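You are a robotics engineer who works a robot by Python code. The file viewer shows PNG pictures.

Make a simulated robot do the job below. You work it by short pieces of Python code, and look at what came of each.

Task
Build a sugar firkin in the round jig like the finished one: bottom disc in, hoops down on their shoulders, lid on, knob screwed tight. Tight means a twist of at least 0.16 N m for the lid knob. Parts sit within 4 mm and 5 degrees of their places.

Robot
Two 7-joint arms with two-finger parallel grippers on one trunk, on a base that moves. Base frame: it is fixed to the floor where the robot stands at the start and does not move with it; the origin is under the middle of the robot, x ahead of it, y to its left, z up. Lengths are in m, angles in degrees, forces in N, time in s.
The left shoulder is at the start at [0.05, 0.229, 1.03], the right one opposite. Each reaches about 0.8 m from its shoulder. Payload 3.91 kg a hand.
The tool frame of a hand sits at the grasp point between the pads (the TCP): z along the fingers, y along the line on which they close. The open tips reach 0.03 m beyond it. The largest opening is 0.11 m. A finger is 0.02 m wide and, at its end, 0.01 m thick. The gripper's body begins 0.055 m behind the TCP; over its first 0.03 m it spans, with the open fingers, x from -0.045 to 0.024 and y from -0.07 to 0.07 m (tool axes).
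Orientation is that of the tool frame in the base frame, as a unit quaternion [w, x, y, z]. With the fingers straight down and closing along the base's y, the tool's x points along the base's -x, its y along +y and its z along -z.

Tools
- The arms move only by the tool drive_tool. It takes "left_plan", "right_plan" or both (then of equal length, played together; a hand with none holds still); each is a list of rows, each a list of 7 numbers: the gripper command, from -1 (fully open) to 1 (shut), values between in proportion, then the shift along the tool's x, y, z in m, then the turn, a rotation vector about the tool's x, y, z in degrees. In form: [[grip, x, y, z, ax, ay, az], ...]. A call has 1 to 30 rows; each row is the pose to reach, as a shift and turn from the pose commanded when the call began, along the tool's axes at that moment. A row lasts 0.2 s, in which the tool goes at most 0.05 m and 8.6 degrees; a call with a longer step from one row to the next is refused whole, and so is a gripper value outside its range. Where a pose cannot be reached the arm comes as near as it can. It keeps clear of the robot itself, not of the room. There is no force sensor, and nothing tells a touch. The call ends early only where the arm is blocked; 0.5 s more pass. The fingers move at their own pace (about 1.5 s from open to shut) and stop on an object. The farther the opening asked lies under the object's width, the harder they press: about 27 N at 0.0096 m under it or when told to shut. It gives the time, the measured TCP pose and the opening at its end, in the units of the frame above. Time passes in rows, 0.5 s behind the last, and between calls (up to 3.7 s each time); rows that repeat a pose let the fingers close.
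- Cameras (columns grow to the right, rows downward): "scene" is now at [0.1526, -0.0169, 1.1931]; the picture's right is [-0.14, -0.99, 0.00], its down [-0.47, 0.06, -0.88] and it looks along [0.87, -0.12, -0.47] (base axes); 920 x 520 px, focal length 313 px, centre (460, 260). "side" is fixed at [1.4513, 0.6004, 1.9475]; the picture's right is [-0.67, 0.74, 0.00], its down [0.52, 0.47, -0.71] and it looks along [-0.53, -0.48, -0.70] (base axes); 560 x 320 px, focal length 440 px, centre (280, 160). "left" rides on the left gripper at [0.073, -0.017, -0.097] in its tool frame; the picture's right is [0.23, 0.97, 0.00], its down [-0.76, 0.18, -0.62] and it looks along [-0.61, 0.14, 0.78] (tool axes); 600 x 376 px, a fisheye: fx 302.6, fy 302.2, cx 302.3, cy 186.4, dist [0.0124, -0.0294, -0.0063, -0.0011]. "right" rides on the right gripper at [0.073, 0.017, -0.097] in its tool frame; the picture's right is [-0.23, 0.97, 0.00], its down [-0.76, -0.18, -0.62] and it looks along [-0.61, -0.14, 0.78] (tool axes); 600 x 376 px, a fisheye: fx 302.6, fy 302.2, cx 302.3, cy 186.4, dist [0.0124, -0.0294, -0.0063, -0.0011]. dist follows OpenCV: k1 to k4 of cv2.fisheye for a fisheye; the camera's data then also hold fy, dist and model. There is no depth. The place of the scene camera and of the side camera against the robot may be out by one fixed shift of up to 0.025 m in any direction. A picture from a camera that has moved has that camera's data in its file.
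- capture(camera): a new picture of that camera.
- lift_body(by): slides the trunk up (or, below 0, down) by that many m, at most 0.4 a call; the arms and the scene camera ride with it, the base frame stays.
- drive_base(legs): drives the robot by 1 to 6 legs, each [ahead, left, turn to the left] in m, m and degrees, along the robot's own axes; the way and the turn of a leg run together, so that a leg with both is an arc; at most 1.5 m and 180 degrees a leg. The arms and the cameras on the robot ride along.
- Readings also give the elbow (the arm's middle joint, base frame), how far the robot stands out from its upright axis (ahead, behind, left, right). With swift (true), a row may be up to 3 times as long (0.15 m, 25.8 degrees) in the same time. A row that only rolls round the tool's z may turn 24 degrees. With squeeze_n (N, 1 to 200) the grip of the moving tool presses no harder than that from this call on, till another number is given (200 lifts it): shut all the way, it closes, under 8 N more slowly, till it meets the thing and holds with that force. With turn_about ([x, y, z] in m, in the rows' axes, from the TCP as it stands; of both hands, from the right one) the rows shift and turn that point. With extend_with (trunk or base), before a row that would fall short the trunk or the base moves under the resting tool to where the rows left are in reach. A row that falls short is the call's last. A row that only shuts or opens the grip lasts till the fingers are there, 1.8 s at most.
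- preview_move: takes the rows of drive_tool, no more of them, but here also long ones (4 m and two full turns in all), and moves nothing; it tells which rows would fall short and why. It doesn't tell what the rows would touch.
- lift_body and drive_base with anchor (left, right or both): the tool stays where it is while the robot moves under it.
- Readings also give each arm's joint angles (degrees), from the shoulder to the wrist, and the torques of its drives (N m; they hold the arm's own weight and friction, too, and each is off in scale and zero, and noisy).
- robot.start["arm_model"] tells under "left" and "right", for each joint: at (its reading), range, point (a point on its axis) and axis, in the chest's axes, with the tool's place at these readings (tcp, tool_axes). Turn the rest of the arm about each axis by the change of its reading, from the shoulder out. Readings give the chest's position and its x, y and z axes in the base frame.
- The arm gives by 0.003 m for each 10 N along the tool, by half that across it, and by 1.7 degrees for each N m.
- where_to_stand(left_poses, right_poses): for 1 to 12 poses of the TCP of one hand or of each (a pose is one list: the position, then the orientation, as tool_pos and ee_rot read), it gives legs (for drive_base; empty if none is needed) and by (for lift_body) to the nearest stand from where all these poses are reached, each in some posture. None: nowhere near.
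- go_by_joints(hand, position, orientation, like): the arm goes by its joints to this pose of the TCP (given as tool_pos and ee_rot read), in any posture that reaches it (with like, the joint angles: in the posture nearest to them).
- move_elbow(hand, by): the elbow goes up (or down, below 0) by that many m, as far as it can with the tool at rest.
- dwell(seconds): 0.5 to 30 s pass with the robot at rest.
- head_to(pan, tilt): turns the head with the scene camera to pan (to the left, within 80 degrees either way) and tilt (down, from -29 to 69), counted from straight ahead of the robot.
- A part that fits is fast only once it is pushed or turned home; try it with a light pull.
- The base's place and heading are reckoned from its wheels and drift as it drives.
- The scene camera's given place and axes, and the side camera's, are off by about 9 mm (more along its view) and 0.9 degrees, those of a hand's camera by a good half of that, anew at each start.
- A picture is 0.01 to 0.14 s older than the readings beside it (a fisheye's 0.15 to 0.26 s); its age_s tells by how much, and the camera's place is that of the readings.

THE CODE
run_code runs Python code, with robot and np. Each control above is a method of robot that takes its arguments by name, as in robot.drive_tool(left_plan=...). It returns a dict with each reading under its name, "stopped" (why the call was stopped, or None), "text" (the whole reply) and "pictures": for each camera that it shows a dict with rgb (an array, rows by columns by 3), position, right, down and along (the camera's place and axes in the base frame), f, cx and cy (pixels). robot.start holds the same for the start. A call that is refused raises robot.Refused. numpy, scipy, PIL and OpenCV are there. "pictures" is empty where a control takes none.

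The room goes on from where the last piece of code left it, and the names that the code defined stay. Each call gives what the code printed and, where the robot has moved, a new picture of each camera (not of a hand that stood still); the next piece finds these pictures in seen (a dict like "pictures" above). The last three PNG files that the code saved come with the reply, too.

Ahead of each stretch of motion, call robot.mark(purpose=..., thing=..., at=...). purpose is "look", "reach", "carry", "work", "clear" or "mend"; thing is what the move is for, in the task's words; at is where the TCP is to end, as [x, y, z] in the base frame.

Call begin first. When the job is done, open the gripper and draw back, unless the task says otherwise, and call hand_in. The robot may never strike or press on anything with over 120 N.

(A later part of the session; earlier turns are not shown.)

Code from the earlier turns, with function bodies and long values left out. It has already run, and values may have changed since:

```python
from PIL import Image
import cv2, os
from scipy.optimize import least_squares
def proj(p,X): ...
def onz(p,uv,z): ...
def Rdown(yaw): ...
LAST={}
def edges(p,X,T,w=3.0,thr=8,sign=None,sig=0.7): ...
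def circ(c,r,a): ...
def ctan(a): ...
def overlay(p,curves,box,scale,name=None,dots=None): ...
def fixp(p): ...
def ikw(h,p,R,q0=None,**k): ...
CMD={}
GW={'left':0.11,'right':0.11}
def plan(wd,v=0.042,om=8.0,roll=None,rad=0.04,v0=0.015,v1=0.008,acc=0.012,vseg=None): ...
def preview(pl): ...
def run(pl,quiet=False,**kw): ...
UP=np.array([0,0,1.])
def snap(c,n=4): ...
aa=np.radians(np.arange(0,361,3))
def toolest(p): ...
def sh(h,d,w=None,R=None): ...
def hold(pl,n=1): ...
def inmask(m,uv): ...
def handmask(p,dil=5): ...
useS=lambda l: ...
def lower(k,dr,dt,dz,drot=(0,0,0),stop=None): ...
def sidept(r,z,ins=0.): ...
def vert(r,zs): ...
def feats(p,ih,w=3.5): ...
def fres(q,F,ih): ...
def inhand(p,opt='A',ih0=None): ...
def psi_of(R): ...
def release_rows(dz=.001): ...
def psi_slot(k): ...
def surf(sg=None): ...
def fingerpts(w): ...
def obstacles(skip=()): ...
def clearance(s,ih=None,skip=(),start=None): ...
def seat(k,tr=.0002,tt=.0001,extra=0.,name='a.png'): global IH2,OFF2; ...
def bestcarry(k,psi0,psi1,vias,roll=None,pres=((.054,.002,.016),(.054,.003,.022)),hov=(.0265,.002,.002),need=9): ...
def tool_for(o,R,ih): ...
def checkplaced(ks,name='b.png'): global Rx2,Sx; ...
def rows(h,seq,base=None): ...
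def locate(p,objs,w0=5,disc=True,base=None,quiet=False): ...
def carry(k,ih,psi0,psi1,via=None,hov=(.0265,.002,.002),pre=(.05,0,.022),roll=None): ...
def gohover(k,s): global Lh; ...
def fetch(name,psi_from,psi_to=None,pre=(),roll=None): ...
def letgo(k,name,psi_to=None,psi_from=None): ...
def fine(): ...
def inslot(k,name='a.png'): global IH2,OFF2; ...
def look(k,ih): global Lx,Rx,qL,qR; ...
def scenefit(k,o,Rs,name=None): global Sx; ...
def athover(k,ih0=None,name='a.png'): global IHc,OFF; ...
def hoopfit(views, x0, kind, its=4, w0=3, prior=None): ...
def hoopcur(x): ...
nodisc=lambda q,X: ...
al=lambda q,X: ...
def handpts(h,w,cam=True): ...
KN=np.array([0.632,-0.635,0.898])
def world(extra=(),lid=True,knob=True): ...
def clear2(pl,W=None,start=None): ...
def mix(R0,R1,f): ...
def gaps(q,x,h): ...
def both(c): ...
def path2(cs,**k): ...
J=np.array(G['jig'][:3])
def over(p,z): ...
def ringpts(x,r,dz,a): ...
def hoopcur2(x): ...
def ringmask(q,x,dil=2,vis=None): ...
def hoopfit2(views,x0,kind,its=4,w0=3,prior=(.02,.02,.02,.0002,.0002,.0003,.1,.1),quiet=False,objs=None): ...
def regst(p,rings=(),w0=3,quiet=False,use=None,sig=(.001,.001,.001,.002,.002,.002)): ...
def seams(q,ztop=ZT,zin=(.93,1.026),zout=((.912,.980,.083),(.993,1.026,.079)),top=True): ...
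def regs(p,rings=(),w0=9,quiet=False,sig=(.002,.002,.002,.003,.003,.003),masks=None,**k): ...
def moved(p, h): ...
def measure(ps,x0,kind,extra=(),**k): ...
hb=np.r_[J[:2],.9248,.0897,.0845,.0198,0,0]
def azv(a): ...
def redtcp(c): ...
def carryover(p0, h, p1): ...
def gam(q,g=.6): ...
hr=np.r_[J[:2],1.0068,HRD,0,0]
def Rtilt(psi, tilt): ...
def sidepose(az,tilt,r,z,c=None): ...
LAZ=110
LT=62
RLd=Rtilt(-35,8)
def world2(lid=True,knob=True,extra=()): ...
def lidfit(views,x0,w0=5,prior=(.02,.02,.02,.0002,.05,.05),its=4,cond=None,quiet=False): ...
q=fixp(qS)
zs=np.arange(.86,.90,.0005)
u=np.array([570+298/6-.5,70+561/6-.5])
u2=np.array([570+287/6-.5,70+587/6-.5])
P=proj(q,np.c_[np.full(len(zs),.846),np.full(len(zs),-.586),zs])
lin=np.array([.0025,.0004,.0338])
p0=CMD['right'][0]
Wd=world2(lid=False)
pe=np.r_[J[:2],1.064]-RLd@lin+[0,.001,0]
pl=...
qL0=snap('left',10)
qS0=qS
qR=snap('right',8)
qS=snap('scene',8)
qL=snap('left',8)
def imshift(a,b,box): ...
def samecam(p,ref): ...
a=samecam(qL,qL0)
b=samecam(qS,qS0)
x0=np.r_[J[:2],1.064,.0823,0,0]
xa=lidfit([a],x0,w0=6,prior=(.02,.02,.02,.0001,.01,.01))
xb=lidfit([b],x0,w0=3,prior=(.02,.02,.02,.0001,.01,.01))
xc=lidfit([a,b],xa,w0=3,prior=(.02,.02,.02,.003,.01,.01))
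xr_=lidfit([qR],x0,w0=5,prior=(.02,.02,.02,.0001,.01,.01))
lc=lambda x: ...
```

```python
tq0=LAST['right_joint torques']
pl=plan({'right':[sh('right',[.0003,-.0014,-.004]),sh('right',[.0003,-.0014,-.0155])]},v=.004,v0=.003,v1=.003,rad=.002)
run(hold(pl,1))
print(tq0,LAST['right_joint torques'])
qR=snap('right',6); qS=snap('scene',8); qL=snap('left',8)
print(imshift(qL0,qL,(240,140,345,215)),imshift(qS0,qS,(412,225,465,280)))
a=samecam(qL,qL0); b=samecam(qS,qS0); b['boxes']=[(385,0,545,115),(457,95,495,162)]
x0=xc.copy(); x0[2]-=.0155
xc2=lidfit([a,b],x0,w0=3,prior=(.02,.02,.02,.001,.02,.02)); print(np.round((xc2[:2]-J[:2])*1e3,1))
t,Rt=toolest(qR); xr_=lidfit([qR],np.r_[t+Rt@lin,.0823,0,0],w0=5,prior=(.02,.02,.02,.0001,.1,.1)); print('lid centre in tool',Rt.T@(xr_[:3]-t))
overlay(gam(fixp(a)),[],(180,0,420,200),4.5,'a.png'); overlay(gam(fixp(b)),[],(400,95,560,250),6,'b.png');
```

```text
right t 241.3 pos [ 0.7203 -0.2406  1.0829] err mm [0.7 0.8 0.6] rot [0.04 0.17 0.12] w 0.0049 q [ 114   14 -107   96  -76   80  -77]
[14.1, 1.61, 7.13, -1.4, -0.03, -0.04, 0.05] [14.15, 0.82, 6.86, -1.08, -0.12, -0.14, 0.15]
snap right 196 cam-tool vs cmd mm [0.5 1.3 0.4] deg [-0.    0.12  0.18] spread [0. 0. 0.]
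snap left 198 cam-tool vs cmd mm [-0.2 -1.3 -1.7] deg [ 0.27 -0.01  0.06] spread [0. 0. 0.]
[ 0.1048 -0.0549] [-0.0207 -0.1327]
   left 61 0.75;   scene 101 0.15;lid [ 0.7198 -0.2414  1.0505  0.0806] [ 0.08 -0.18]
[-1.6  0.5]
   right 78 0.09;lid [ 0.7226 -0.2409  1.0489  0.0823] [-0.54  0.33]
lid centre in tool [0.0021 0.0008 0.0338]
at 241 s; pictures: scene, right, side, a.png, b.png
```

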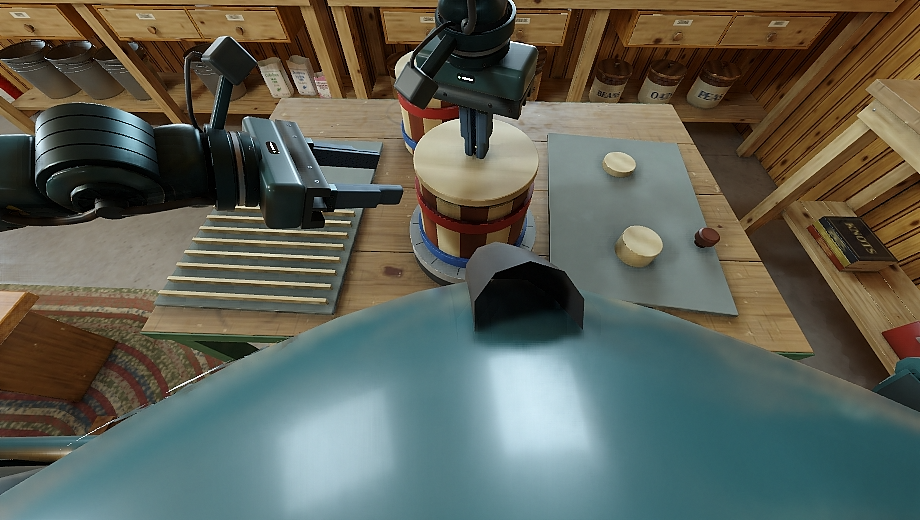

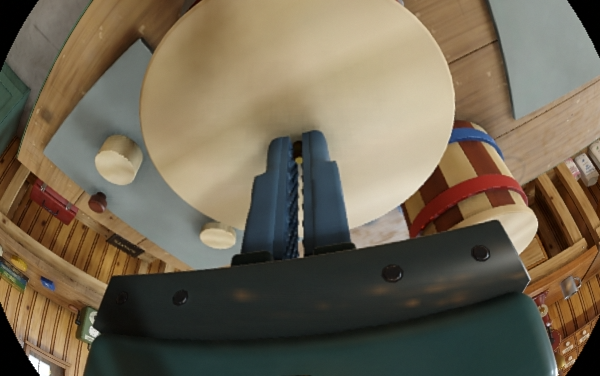

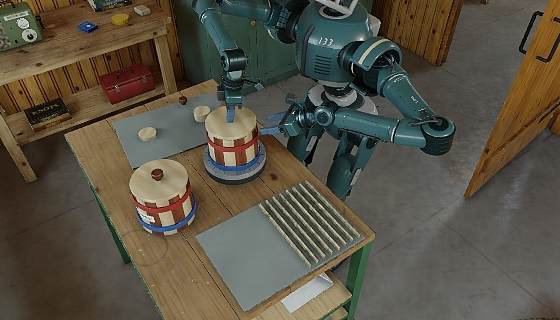

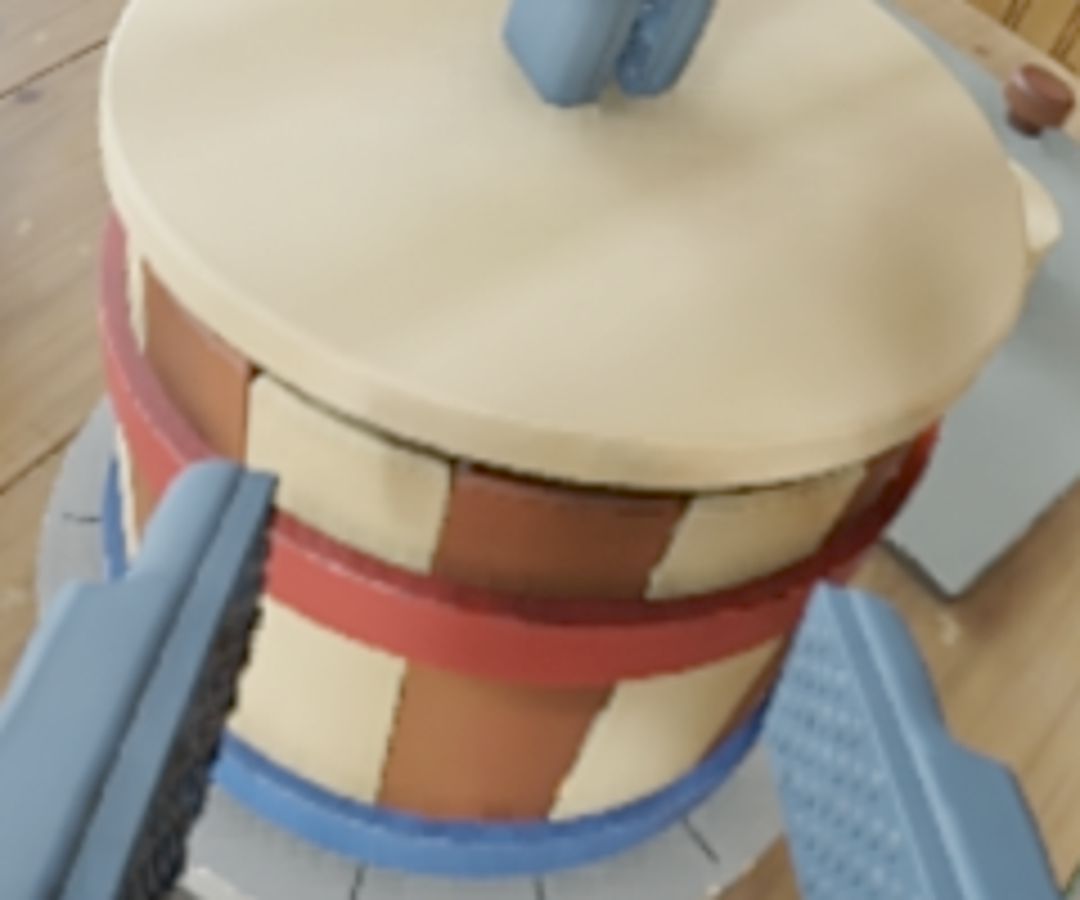

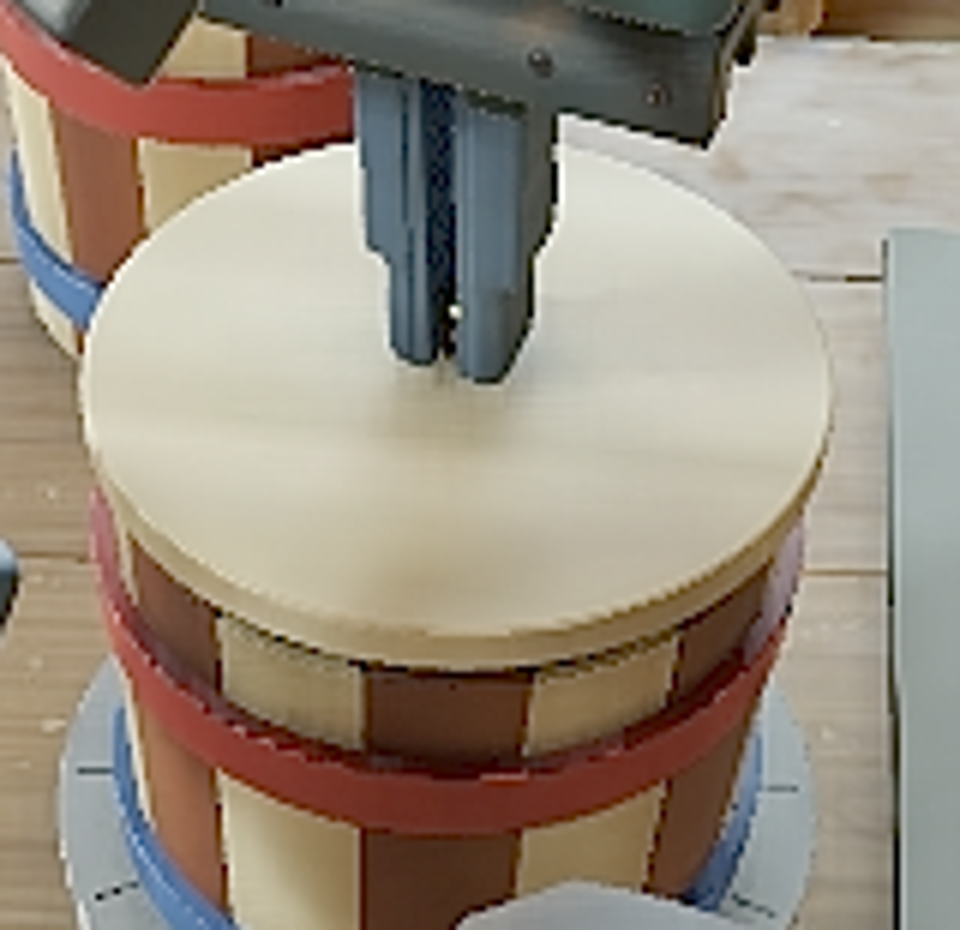

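```python
pl=plan({'right':[sh('right',[0,-.0002,-.0105])]},v=.004,v0=.003,v1=.002)
run(hold(pl,1))
print(tq0,LAST['right_joint torques'])
qR=snap('right',6); qS=snap('scene',8); qL=snap('left',8)
print(imshift(qL0,qL,(240,140,345,215)),imshift(qS0,qS,(412,225,465,280)))
a=samecam(qL,qL0); b=samecam(qS,qS0); b['boxes']=[(385,0,545,120),(457,95,495,168)]
x0=xc.copy(); x0[:3]=[J[0],J[1],1.042]
xc3=lidfit([a,b],x0,w0=3,prior=(.02,.02,.02,.001,.02,.02)); print(np.round((xc3[:2]-J[:2])*1e3,1))
t,Rt=toolest(qR); xr_=lidfit([qR],np.r_[t+Rt@lin,.0823,0,0],w0=5,prior=(.02,.02,.02,.0001,.1,.1)); print('lid centre in tool',Rt.T@(xr_[:3]-t))
overlay(gam(fixp(a)),[],(180,0,420,200),4.5,'a.png'); overlay(gam(fixp(b)),[],(385,35,560,250),4.5,'b.png');
```

```text
right t 242.2 pos [ 0.7198 -0.2419  1.0769] err mm [ 0.2 -0.3  5.1] rot [0.15 0.14 0.13] w 0.0049 q [ 113   14 -107   96  -76   79  -77]
[14.1, 1.61, 7.13, -1.4, -0.03, -0.04, 0.05] [11.2, -0.31, 4.94, -0.49, 0.17, -0.27, 0.12]
snap right 199 cam-tool vs cmd mm [1.4 1.4 3.2] deg [0.06 0.15 0.23] spread [0. 0. 0.]
snap left 201 cam-tool vs cmd mm [-0.8 -1.3 -1.4] deg [ 0.27 -0.06  0.05] spread [0. 0. 0.]
[-0.0012 -0.0674] [-0.0809 -0.1904]
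   left 63 0.31;   scene 98 0.16;lid [ 0.7218 -0.2414  1.0423  0.0809] [ 0.11 -0.3 ]
[0.4 0.5]
   right 79 0.1;lid [ 0.7235 -0.241   1.0412  0.0823] [-0.55  0.24]
lid centre in tool [0.0021 0.0008 0.0338]
at 242 s; pictures: scene, right, side, a.png, b.png
```

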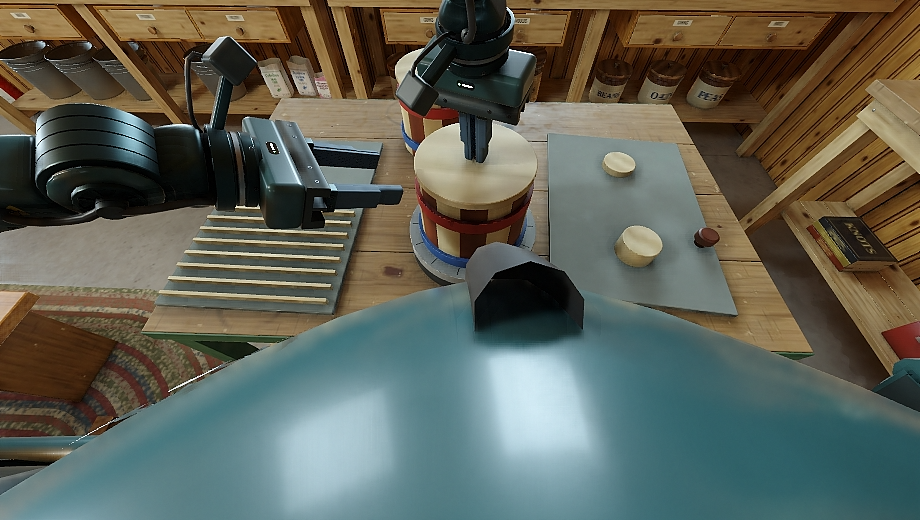

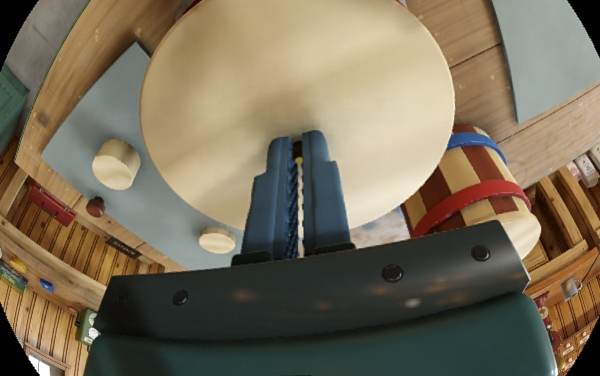

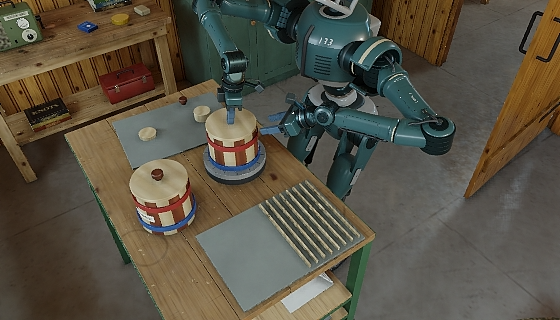

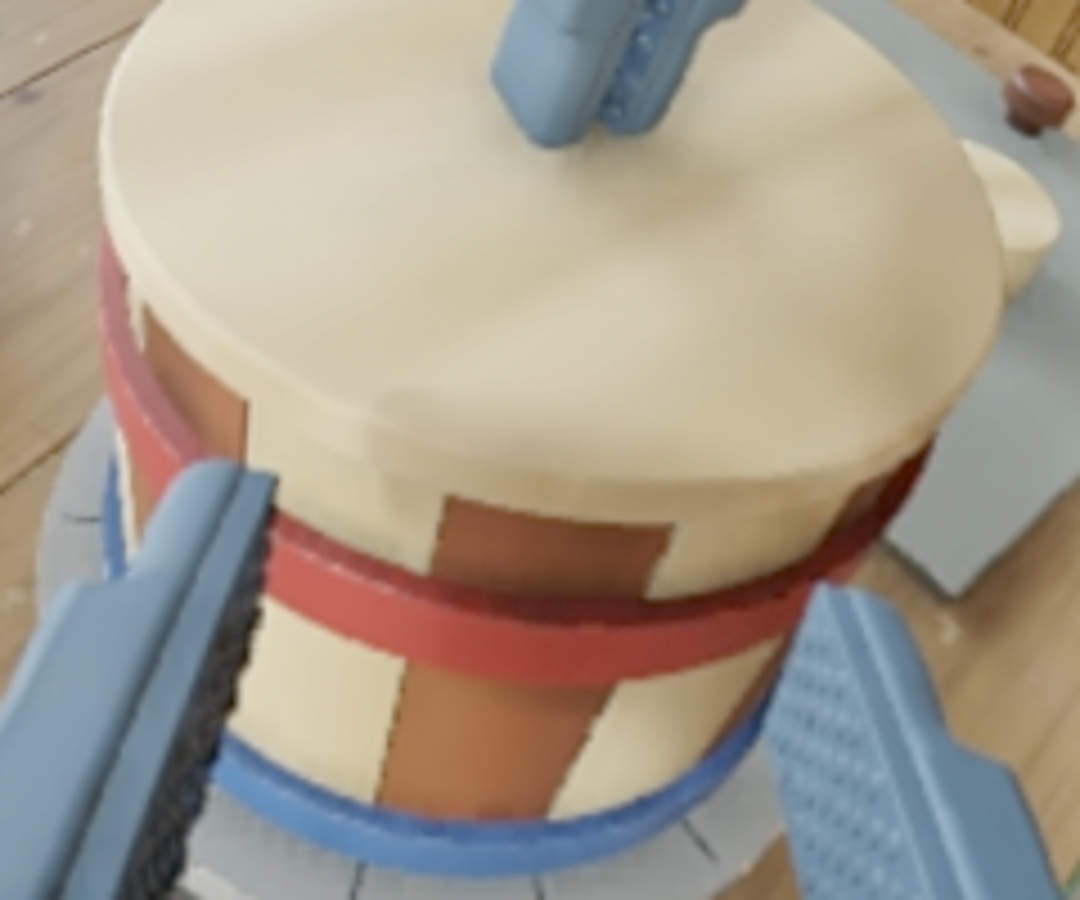

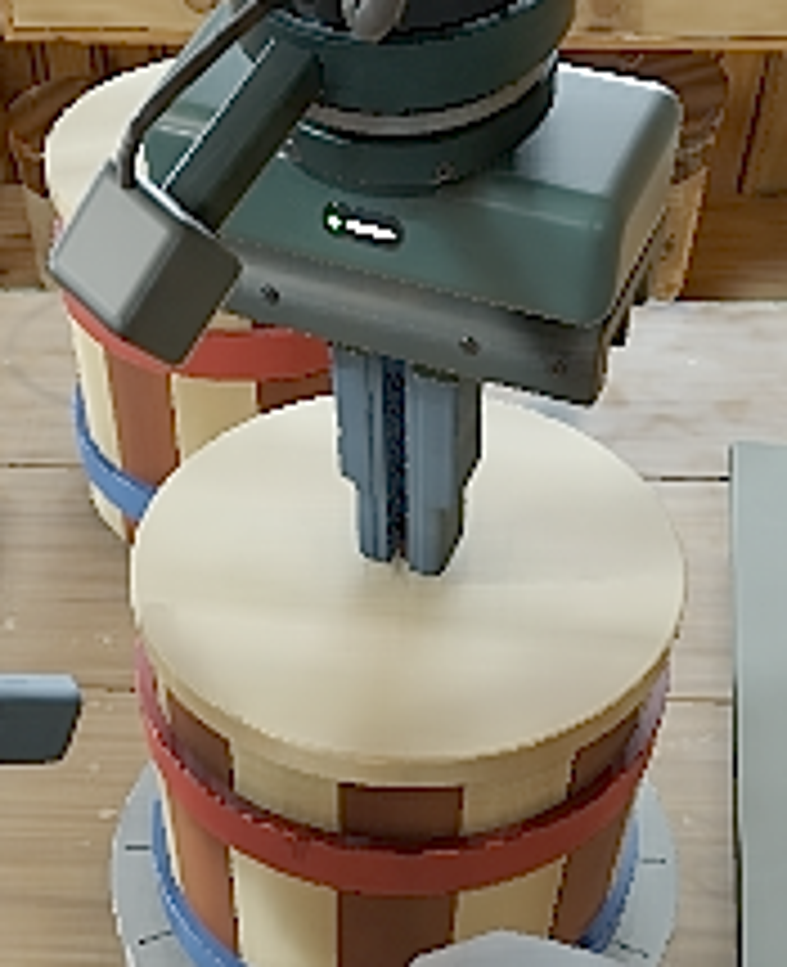

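```python
STUD_CMD=CMD['right'][0]+CMD['right'][1]@np.array([.0021,.0008,.0338]); print('stud in right cmd frame',STUD_CMD)
qD=snap('side',8)
def knobcur(c,rh=.016,hh=.014,rn=.009,H=.030): return [circ(c,rh,aa),circ(c-hh*UP,rh,aa),circ(c-H*UP,rn,aa)]
ims=[]
for q in(fixp(b),fixp(a),fixp(qR),fixp(qD)):
    u=proj(q,KN[None]-.012*UP)[0].round().astype(int); ims.append(overlay(q,knobcur(KN),(u[0]-20,u[1]-20,u[0]+20,u[1]+20),10))
Image.fromarray(np.vstack([np.hstack(ims[:2]),np.hstack(ims[2:])])).save('a.png')
RK=Rdown(-35); pK=KN+(.03-.018)*UP
pR0,RR0=CMD['right']
pp_,_=sidepose(LAZ,LT,.058,1.0415)
pre={'right':[(pR0+.0035*UP,RR0,0.),(pR0+.0035*UP,RR0,.018)],'left':[(CMD['left'][0],CMD['left'][1],GW['left'])]*2}
sv={h:list(CMD[h]) for h in CMD}; CMD['right']=[pR0+.0035*UP,RR0]; GW['right']=.018
wr=[(pR0+.035*UP,None,.026),(pR0+[-.03,-.14,.035],mix(RR0,RK,.4),.04),(pK+[.008,.035,.10],RK,.056),(pK+.04*UP,RK,.056)]
wl=[(CMD['left'][0],None,None),(CMD['left'][0]*.7+pp_*.3+.004*UP,None,None),(pp_+.016*UP,None,None),(pp_,None,None)]
go=plan({'left':wl,'right':wr},v0=.01,v1=.004,rad=(.02,.08,.04))
for h in CMD: CMD[h]=sv[h]
GW['right']=0.
pl={h:pre[h]+go[h] for h in go}
lidpts=np.vstack([circ([J[0],J[1],1.042-z],r,aa) for r in np.arange(.081,0,-.006) for z in(0,.009)]+[circ([J[0],J[1],1.042+z],.003,aa[::10]) for z in(.004,.008,.012)])
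ped=np.vstack([circ([.637,-.514,z],r,aa) for z in(.88,.899) for r in(.028,.014)])
preview(pl); c=clear2(pl,world2(lid=False,extra=[lidpts,ped]))
print([np.round(r[0][2]-pp_[2],4) for r in pl['left']])
# screwing sweep against the left hand's press pose
sw=[(np.r_[J[:2],1.084],Rdown(ps),.032) for ps in range(45,-290,-15)]
c=clear2({'left':[pl['left'][-1]]*len(sw),'right':sw})
```

```text
stud in right cmd frame [ 0.7222 -0.2424  1.0381]
16 rows: every row is in reach
left [54 54 54 51 46 40 32 27 22 18 16 15 13  6  2  1]
right [  0   2  10  22  34  33  40  70 100 123 111  95  73  47  31  25]
between [ 69  69  73  87 120 143 165 189 212 234 260 290 316 331 342 346]
[np.float64(0.0205), np.float64(0.0205), np.float64(0.0205), np.float64(0.0202), np.float64(0.0196), np.float64(0.019), np.float64(0.0184), np.float64(0.0179), np.float64(0.0175), np.float64(0.0171), np.float64(0.0165), np.float64(0.0155), np.float64(0.0132), np.float64(0.0067), np.float64(0.002), np.float64(0.0)]
left [10 10 10 10 10 10 10 10 10 10 10 10 10 10 10 10 10 10 10 10 10 10 10]
right [48 48 48 48 48 48 48 48 48 48 48 48 48 48 48 48 48 48 48 48 48 48 48]
between [25 28 28 28 29 28 13 11 11 23 28 28 29 28 28 28 21 25 30 34 37 31 28]
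at 242 s; pictures: scene, side, a.png
```

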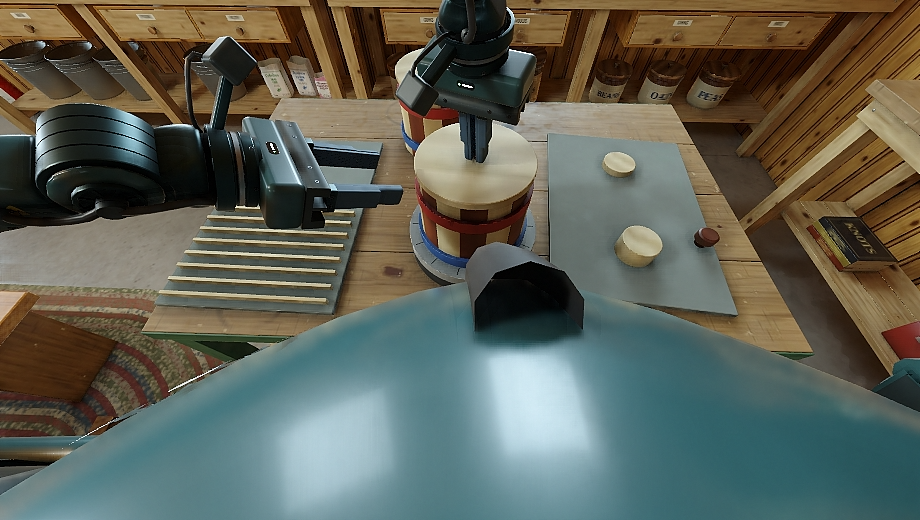

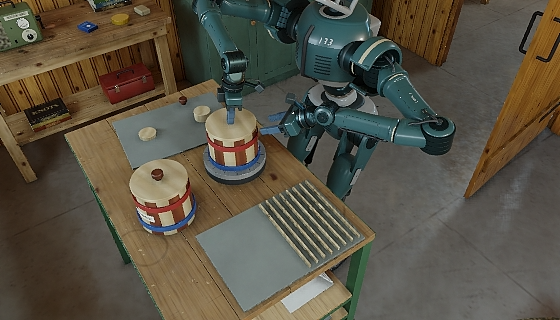

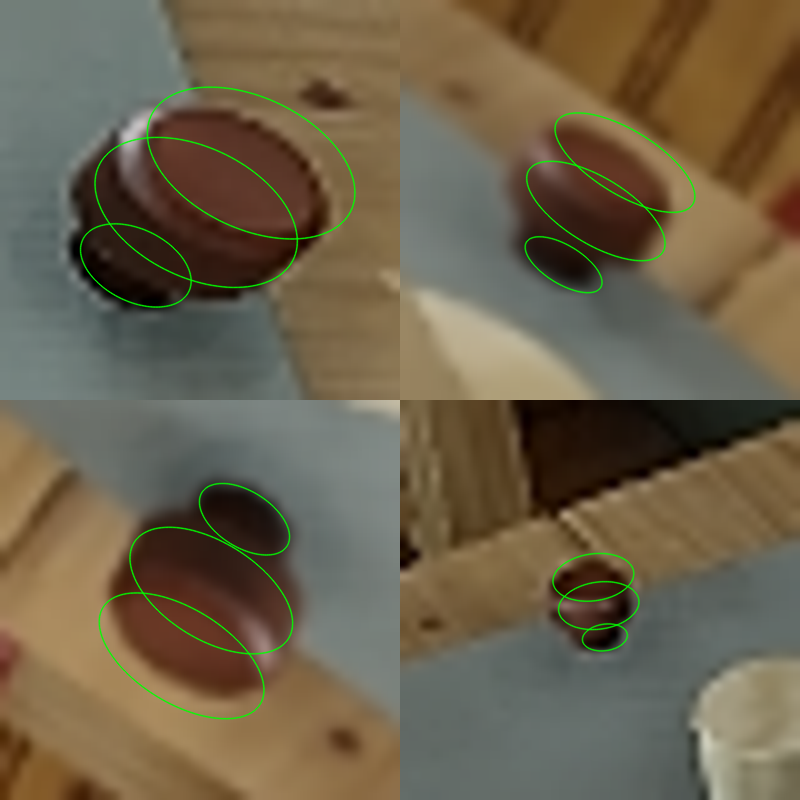

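```python
KN=np.array([.632,-.634,.894]); pK=KN+(.03-.018)*UP
LT=72; pp_,Rp_=sidepose(LAZ,LT,.060,1.0415)
CMD['right']=[pR0+.0035*UP,RR0]; GW['right']=.018
wr=[(pR0+.035*UP,None,.026),(pR0+[-.03,-.14,.035],mix(RR0,RK,.4),.04),(pK+[.008,.035,.10],RK,.056),(pK+.04*UP,RK,.056)]
pL0,RL0=CMD['left']
wl=[(pL0,None,None),(pL0*.65+pp_*.35+.003*UP,mix(RL0,Rp_,.4),None),(pp_+.015*UP,Rp_,None),(pp_,None,None)]
go=plan({'left':wl,'right':wr},v0=.01,v1=.004,rad=(.02,.08,.04))
for h in CMD: CMD[h]=sv[h]
GW['right']=0.
pl={h:pre[h]+go[h] for h in go}
c=clear2(pl,world2(lid=False,extra=[lidpts,ped]))
sw=[(np.r_[J[:2],1.084],Rdown(ps),.032) for ps in range(45,-290,-15)]
c=clear2({'left':[pl['left'][-1]]*len(sw),'right':sw})
rr=pl['right'][3::4]+[(pK,RK,.03),(pK+.2*UP,Rdown(-10),.03),(np.r_[J[:2],1.11],Rdown(45),.03)]+sw[::2]+sw[-1:]
ll=pl['left'][3::4]+[pl['left'][-1]]*(len(rr)-len(pl['left'][3::4]))
preview({'left':ll,'right':rr})
for ps in(45,0,-120,-285): print(ps,ikw('right',np.r_[J[:2],1.084],Rdown(ps),[113,14,-107,90,-72,85,-120-ps]))
print(ikw('right',pK,RK,[85,50,-110,80,-70,80,-150]),ikw('left',pp_,Rp_))
```

```text
left [54 54 54 51 45 38 30 24 20 16 15 14 12  6  2  1]
right [  0   2  10  22  34  33  40  70 100 122 109  92  72  47  31  25]
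between [ 69  69  73  88 120 143 165 189 212 235 262 292 319 335 345 349]
left [10 10 10 10 10 10 10 10 10 10 10 10 10 10 10 10 10 10 10 10 10 10 10]
right [48 48 48 48 48 48 48 48 48 48 48 48 48 48 48 48 48 48 48 48 48 48 48]
between [32 31 31 31 31 31 35 37 39 36 32 31 32 31 31 31 31 31 35 40 42 36 32]
20 rows: every row is in reach
45 (array([ 111.26  ,   15.7309, -104.5881,   91.8566,  -69.6045,   81.3375, -162.6044]), np.float64(8.054740819681993e-06))
0 (array([ 111.261 ,   15.7379, -104.589 ,   91.8629,  -69.6052,   81.3372, -117.6054]), np.float64(8.046873353413674e-06))
-120 (array([ 111.2651,   15.7434, -104.5881,   91.8849,  -69.605 ,   81.3336,    2.4102]), np.float64(8.077603721188134e-06))
-285 (array([ 111.2602,   15.7277, -104.5874,   91.8569,  -69.6041,   81.3371,  167.399 ]), np.float64(8.065032897813444e-06))
(array([  93.6949,   72.5937, -114.8832,   97.6506,  -91.7986,   68.7044, -129.3846]), np.float64(1.571045463572595e-07)) (array([  66.5936,   61.6228,  -84.5084,  133.3544, -144.7333,   18.296 ,   38.419 ]), np.float64(1.6517625514634293e-06))
at 242 s; pictures: scene, side
```

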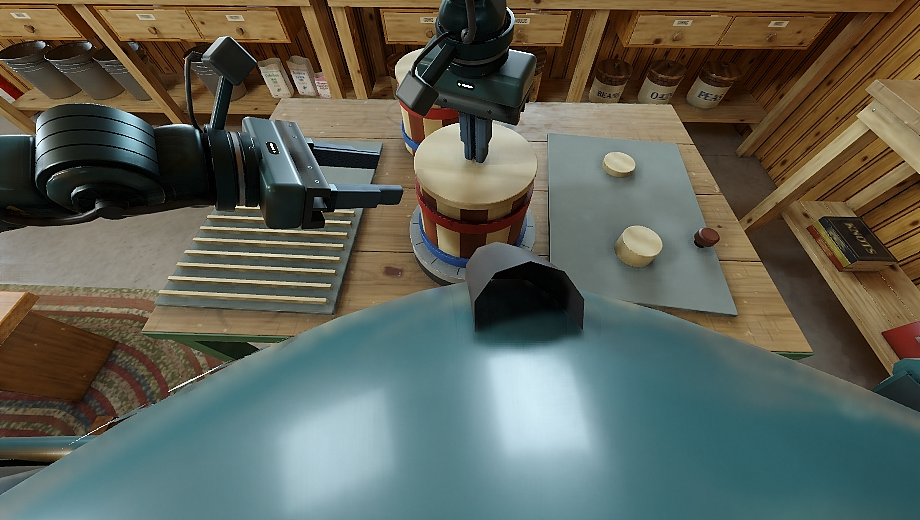

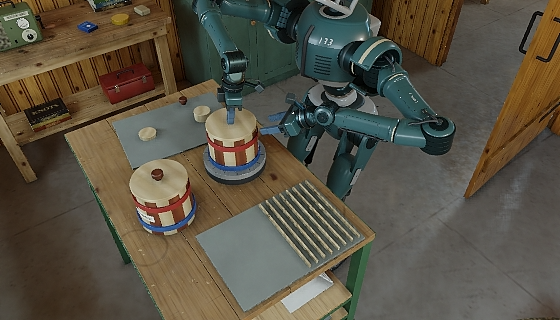

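```python
RK=Rdown(-12)
CMD['right']=[pR0+.0035*UP,RR0]; GW['right']=.018
wr=[(pR0+.035*UP,None,.026),(pR0+[-.03,-.14,.035],mix(RR0,RK,.4),.04),(pK+[.008,.035,.10],RK,.056),(pK+.04*UP,RK,.056)]
go=plan({'left':wl,'right':wr},v0=.01,v1=.004,rad=(.02,.08,.04))
for h in CMD: CMD[h]=sv[h]
GW['right']=0.
pl={h:pre[h]+go[h] for h in go}
c=clear2(pl,world2(lid=False,extra=[lidpts,ped]))
robot.mark(purpose='reach',thing='knob',at=[float(x) for x in pK])
run(hold(pl,1))
print(LAST['left_joint torques'])
qR=snap('right',8); qS=snap('scene',8); qL=snap('left',8)
q=fixp(qR); u=proj(q,KN[None]-.012*UP)[0].round().astype(int); overlay(q,knobcur(KN),(u[0]-55,u[1]-50,u[0]+55,u[1]+50),9,'a.png'); print(u)
overlay(gam(fixp(qS)),[],(385,35,560,250),4.5,'b.png');
```

```text
left [54 54 54 51 45 38 30 24 20 16 15 14 12  6  2  1]
right [  0   2  10  22  34  33  39  69  99 124 109  91  71  47  31  25]
between [ 69  69  73  90 122 142 161 184 208 235 263 295 324 340 351 355]
left t 246.0 pos [ 0.6923 -0.1629  1.0629] err mm [ 0.2 -1.3  2.6] rot [-0.55 -0.2  -0.18] w 0.0565 q [  65   61  -82  133 -142   18   36]
right t 246.0 pos [ 0.6314 -0.6337  0.9459] err mm [-0.6  0.3 -0.1] rot [ 0.13  0.1  -0.29] w 0.0564 q [ 103   74 -119   99  -89   73 -153]
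[5.74, 3.22, 4.17, 1.44, -0.03, 0.44, -0.11]
snap right 203 cam-tool vs cmd mm [-0.7 -0.7 -1. ] deg [ 0.13  0.1  -0.22] spread [0. 0. 0.]
snap left 205 cam-tool vs cmd mm [ 0.1 -0.9  3. ] deg [-0.37 -0.23 -0.28] spread [0. 0. 0.]
[301 123]
at 246 s; pictures: scene, right, left, side, a.png, b.png
```

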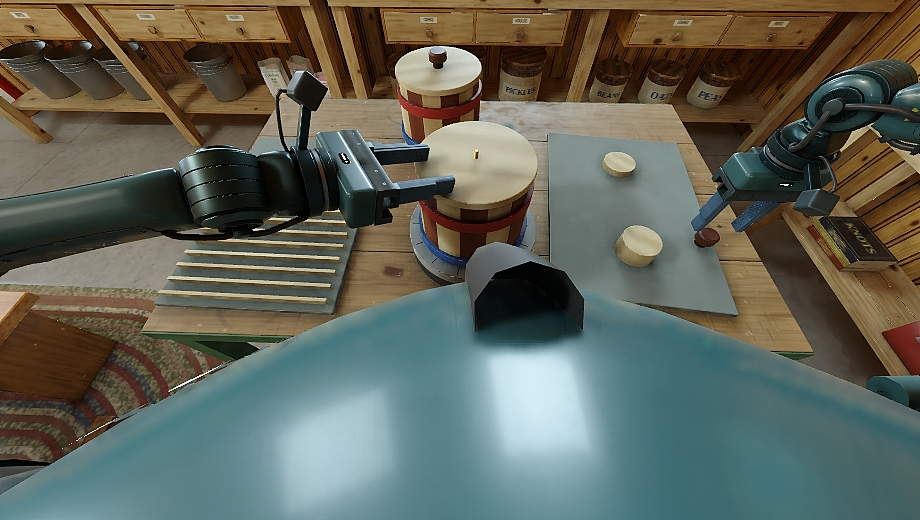

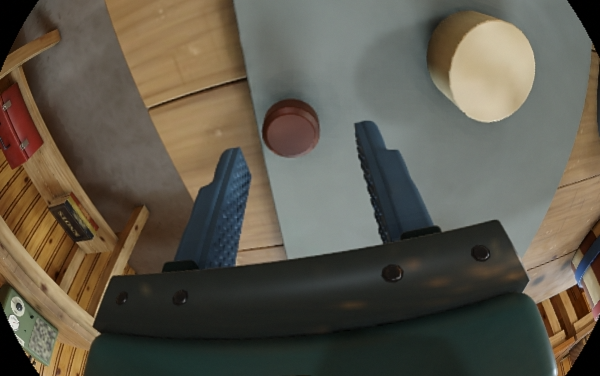

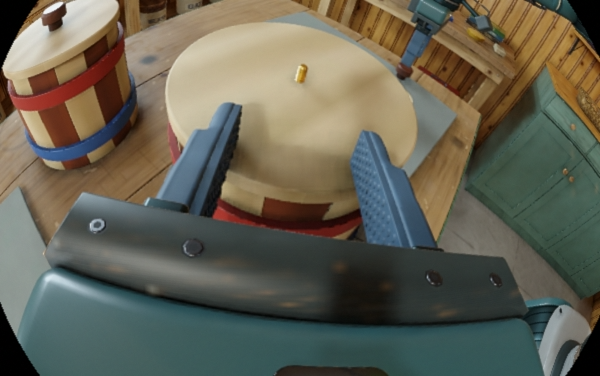

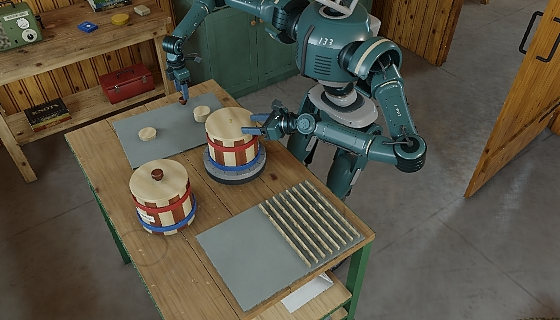

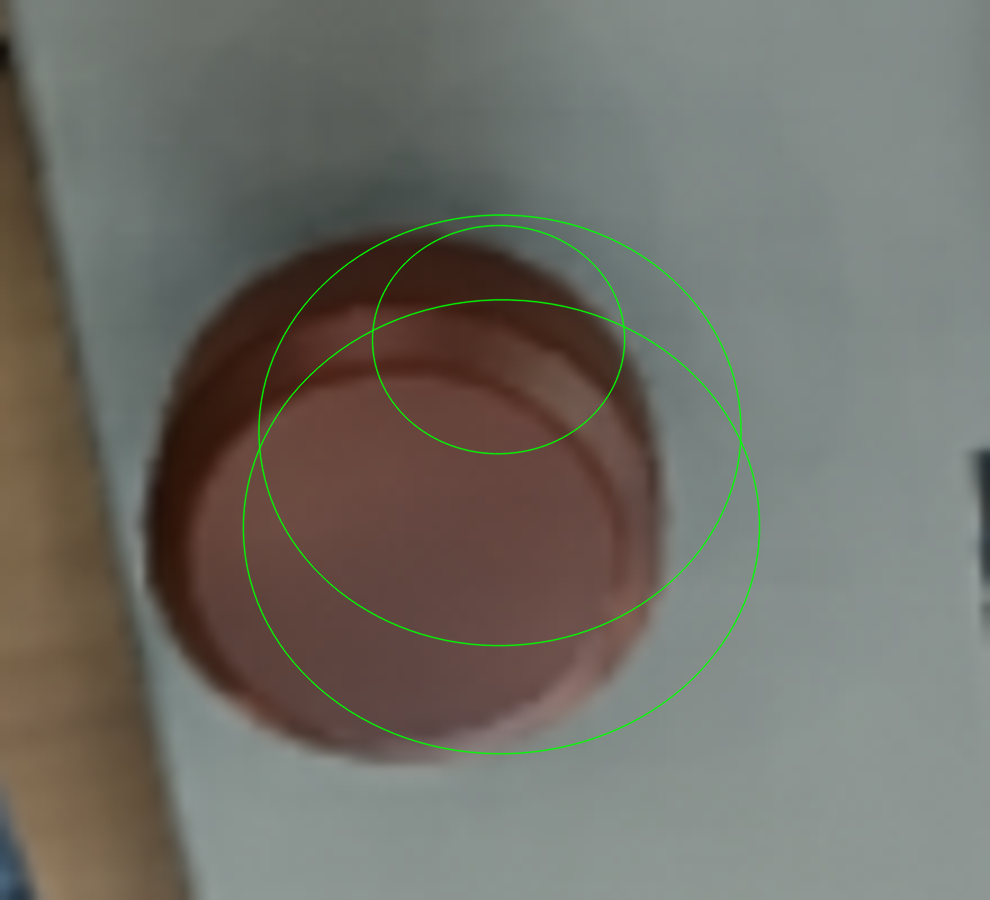

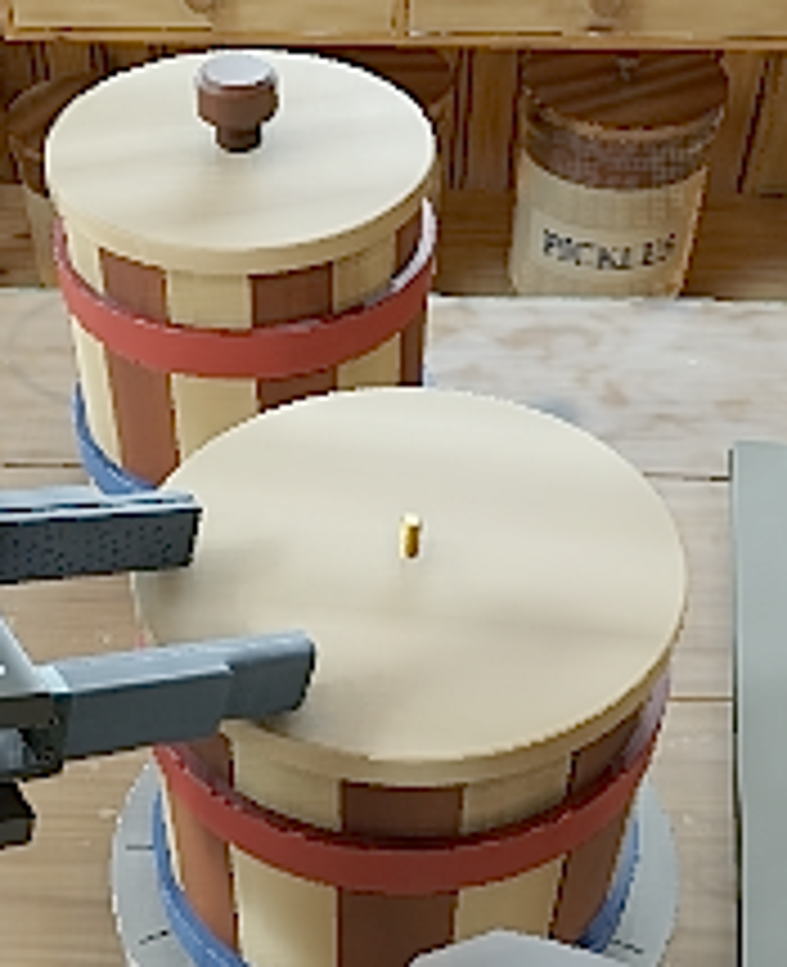

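```python
def kprof(H=.030,rh=.016,hh=.017,rn=.009,ch=.003): return [(rh-ch,0),(rh,ch),(rh,hh),(rn,hh),(rn,H)]
def kc(c,prof,R=np.eye(3)): return [np.array(c)+circ([0,0,-z],r,aa)@R.T for r,z in prof]
from scipy.spatial import ConvexHull
def headfit(views,c0,dims=(.016,.017,.003),prior=(.02,.02,.02,.001,.002,.0005),w0=4,cond=None):
    x0=np.r_[c0,dims]; x=x0.copy(); a=np.radians(np.arange(0,360,5.))
    def pts(x): return np.vstack([circ([x[0],x[1],x[2]-z],r,a) for r,z in((x[3]-x[5],0),(x[3],x[5]),(x[3],x[4]))])
    for it in range(4):
        obs=[]
        for p in views:
            q=fixp(p); X=pts(x); U=proj(q,X); i=ConvexHull(U).vertices; T=np.tile(ctan(a),(3,1))[i]
            uv,n,ok=edges(q,X[i],T,w0 if it==0 else 1.5,8); ok&=~inmask(handmask(p,1),uv)
            if cond: ok&=cond(p,uv)
            obs.append((q,i[ok],uv[ok],n[ok])); p['kd']=uv[ok]
        f=lambda x:np.concatenate([((proj(q,pts(x)[i])-uv)*n).sum(1) for q,i,uv,n in obs]+[(x-x0)/prior])
        s=least_squares(f,x,loss='cauchy',f_scale=.5,x_scale=.001); x=s.x
    print('knob',x,[(q['cam'],len(i),np.median(np.abs(((proj(q,pts(x)[i])-uv)*n).sum(1))).round(2)) for q,i,uv,n in obs]); return x
q=fixp(qR); c0=onz(q,np.array([[246+402/9-.5,73+562/9-.5]]),.895)[0]; print(c0)
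xk=headfit([qR],c0,prior=(.02,.02,.0005,.003,.004,.001))
regs(qS,[hr,hb],w0=3,zin=None,top=False,zout=((.93,.980,.083),(1.009,1.026,.079)))
qs=fixp(qS); mk=onz(qs,np.array([[385+238/4.5-.5,35+140/4.5-.5]]),1.018)[0]; zs=np.arange(0,.05,.0005)
print('model knob',mk,zs[np.linalg.norm(proj(qs,mk+zs[:,None]*UP)-[385+235/4.5-.5,35+72/4.5-.5],axis=1).argmin()])
overlay(q,kc(xk[:3],kprof(.030,xk[3],xk[4],.009,xk[5])),(246,73,356,173),9,'a.png',qR['kd'])
overlay(qs,kc(mk+.030*UP,kprof()),(418,35,458,80),18,'b.png')
overlay(fixp(qL),kc(xk[:3],kprof()),(385,50,425,95),18,'c.png');
```

```text
[ 0.6304 -0.6401  0.895 ]
knob [ 0.6308 -0.6402  0.895   0.0164  0.0148  0.0031] [('right', 67, np.float64(0.08))]
reg scene 12 med 0.11 shift base mm [-0.  -0.2 -0. ] rot mrad [-0.1 -0.  -0.2] {'out': (12, -0.0)}
model knob [ 1.0245 -0.234   1.018 ] 0.0265
at 246 s; pictures: a.png, b.png, c.png
```

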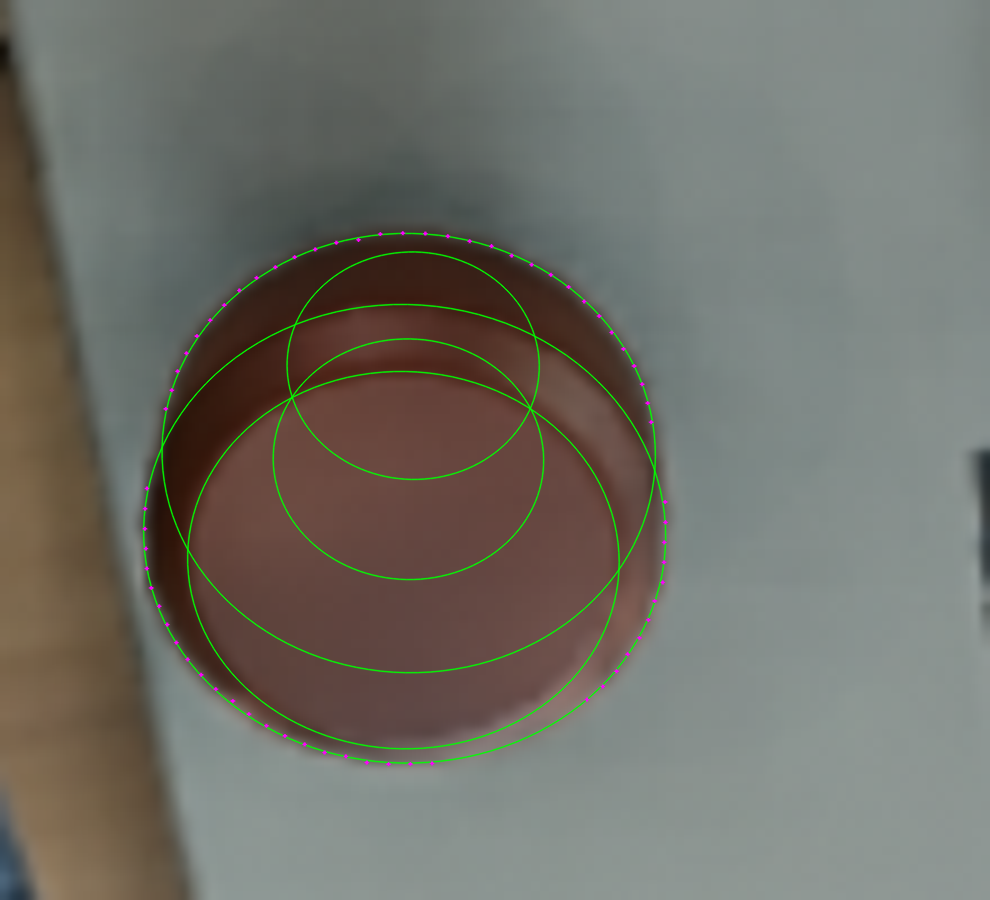

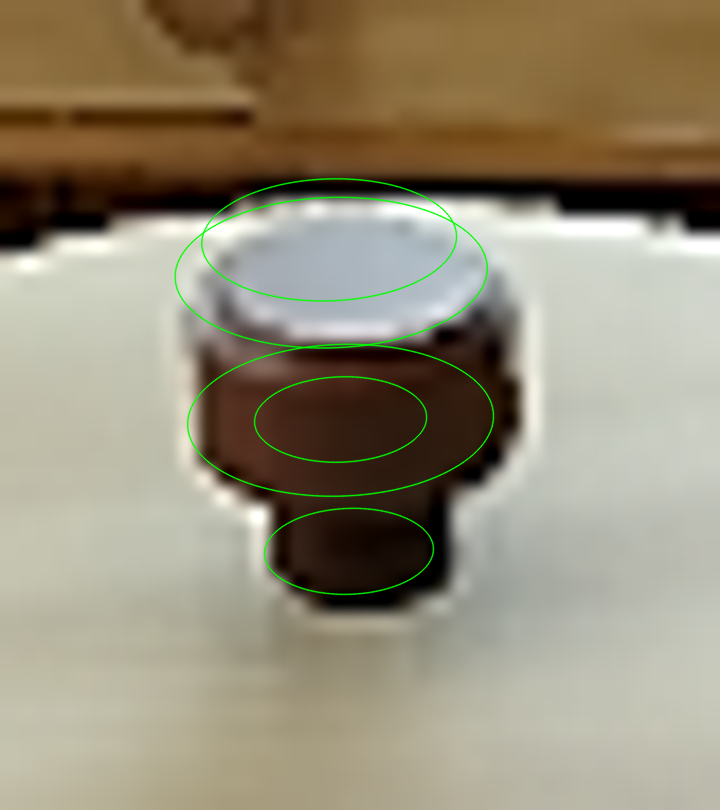

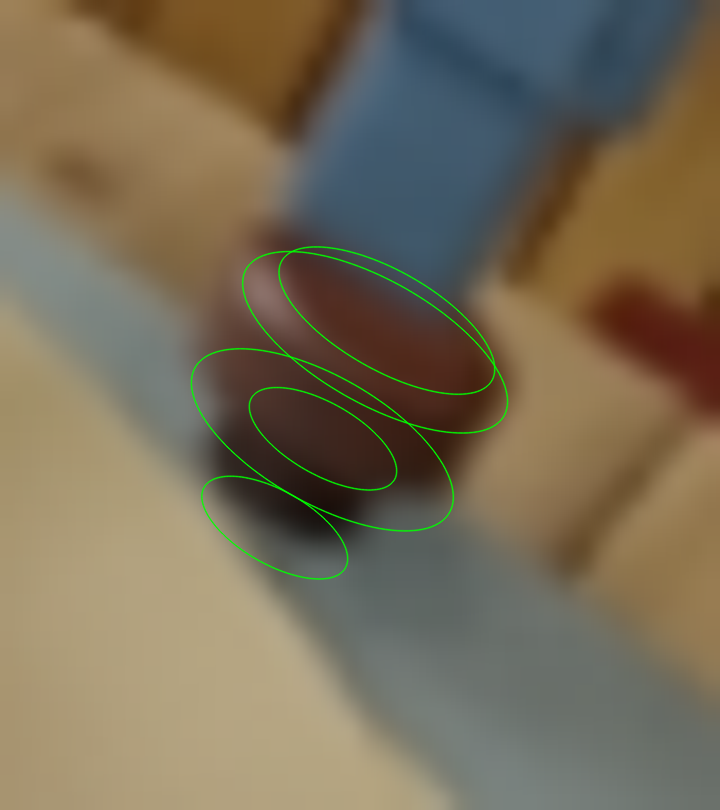

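```python
qRk=qR
c0=onz(q,proj(q,xk[:3][None]),.8925)[0]
xk=headfit([qR],c0,dims=(.0167,.015,.003),prior=(.02,.02,.0002,.003,.004,.001))
t,Rt=toolest(qR); tg=xk[:3]+.011*UP; pg=tg+(CMD['right'][0]-t)*.7; print(tg,pg)
dn=plan({'right':[(pg+.02*UP,None,.052),(pg,None,.048)]},v=.016,v0=.008,v1=.004,rad=.01)
dn['right']+=[(pg,RK,.046),(pg,RK,0.)]
run(dn,squeeze_n=12)
qR=snap('right',8)
xk2=headfit([qRk,qR],xk[:3],dims=xk[3:],prior=(.02,.02,.02,.003,.004,.001))
t,Rt=toolest(qR); print('in tool',Rt.T@(xk2[:3]-t))
overlay(fixp(qR),kc(xk2[:3],kprof(.028,xk2[3],xk2[4],.009,xk2[5])),(230,95,370,215),7,'a.png',qR['kd']);
r=robot.capture(camera='right'); print([k for k in r])
```

```text
knob [ 0.632  -0.6408  0.8925  0.0167  0.0148  0.003 ] [('right', 67, np.float64(0.09))]
[ 0.632  -0.6408  0.9035] [ 0.6324 -0.6403  0.9042]
right t 248.7 pos [ 0.632  -0.6392  0.9049] err mm [-0.4  1.1  0.7] rot [ 0.23 -0.02 -0.29] w 0.0327 q [ 100   71 -123   96  -89   66 -154]
snap right 206 cam-tool vs cmd mm [0.5 0.6 1.3] deg [ 0.17  0.04 -0.14] spread [0. 0. 0.]
knob [ 0.6256 -0.6373  0.9059  0.0153  0.0132  0.0031] [('right', 67, np.float64(0.12)), ('right', 40, np.float64(0.76))]
in tool [ 0.0077  0.0008 -0.0004]
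['stopped', 'text', 'taken', 'pictures']
at 249 s; pictures: scene, right, side, a.png
```

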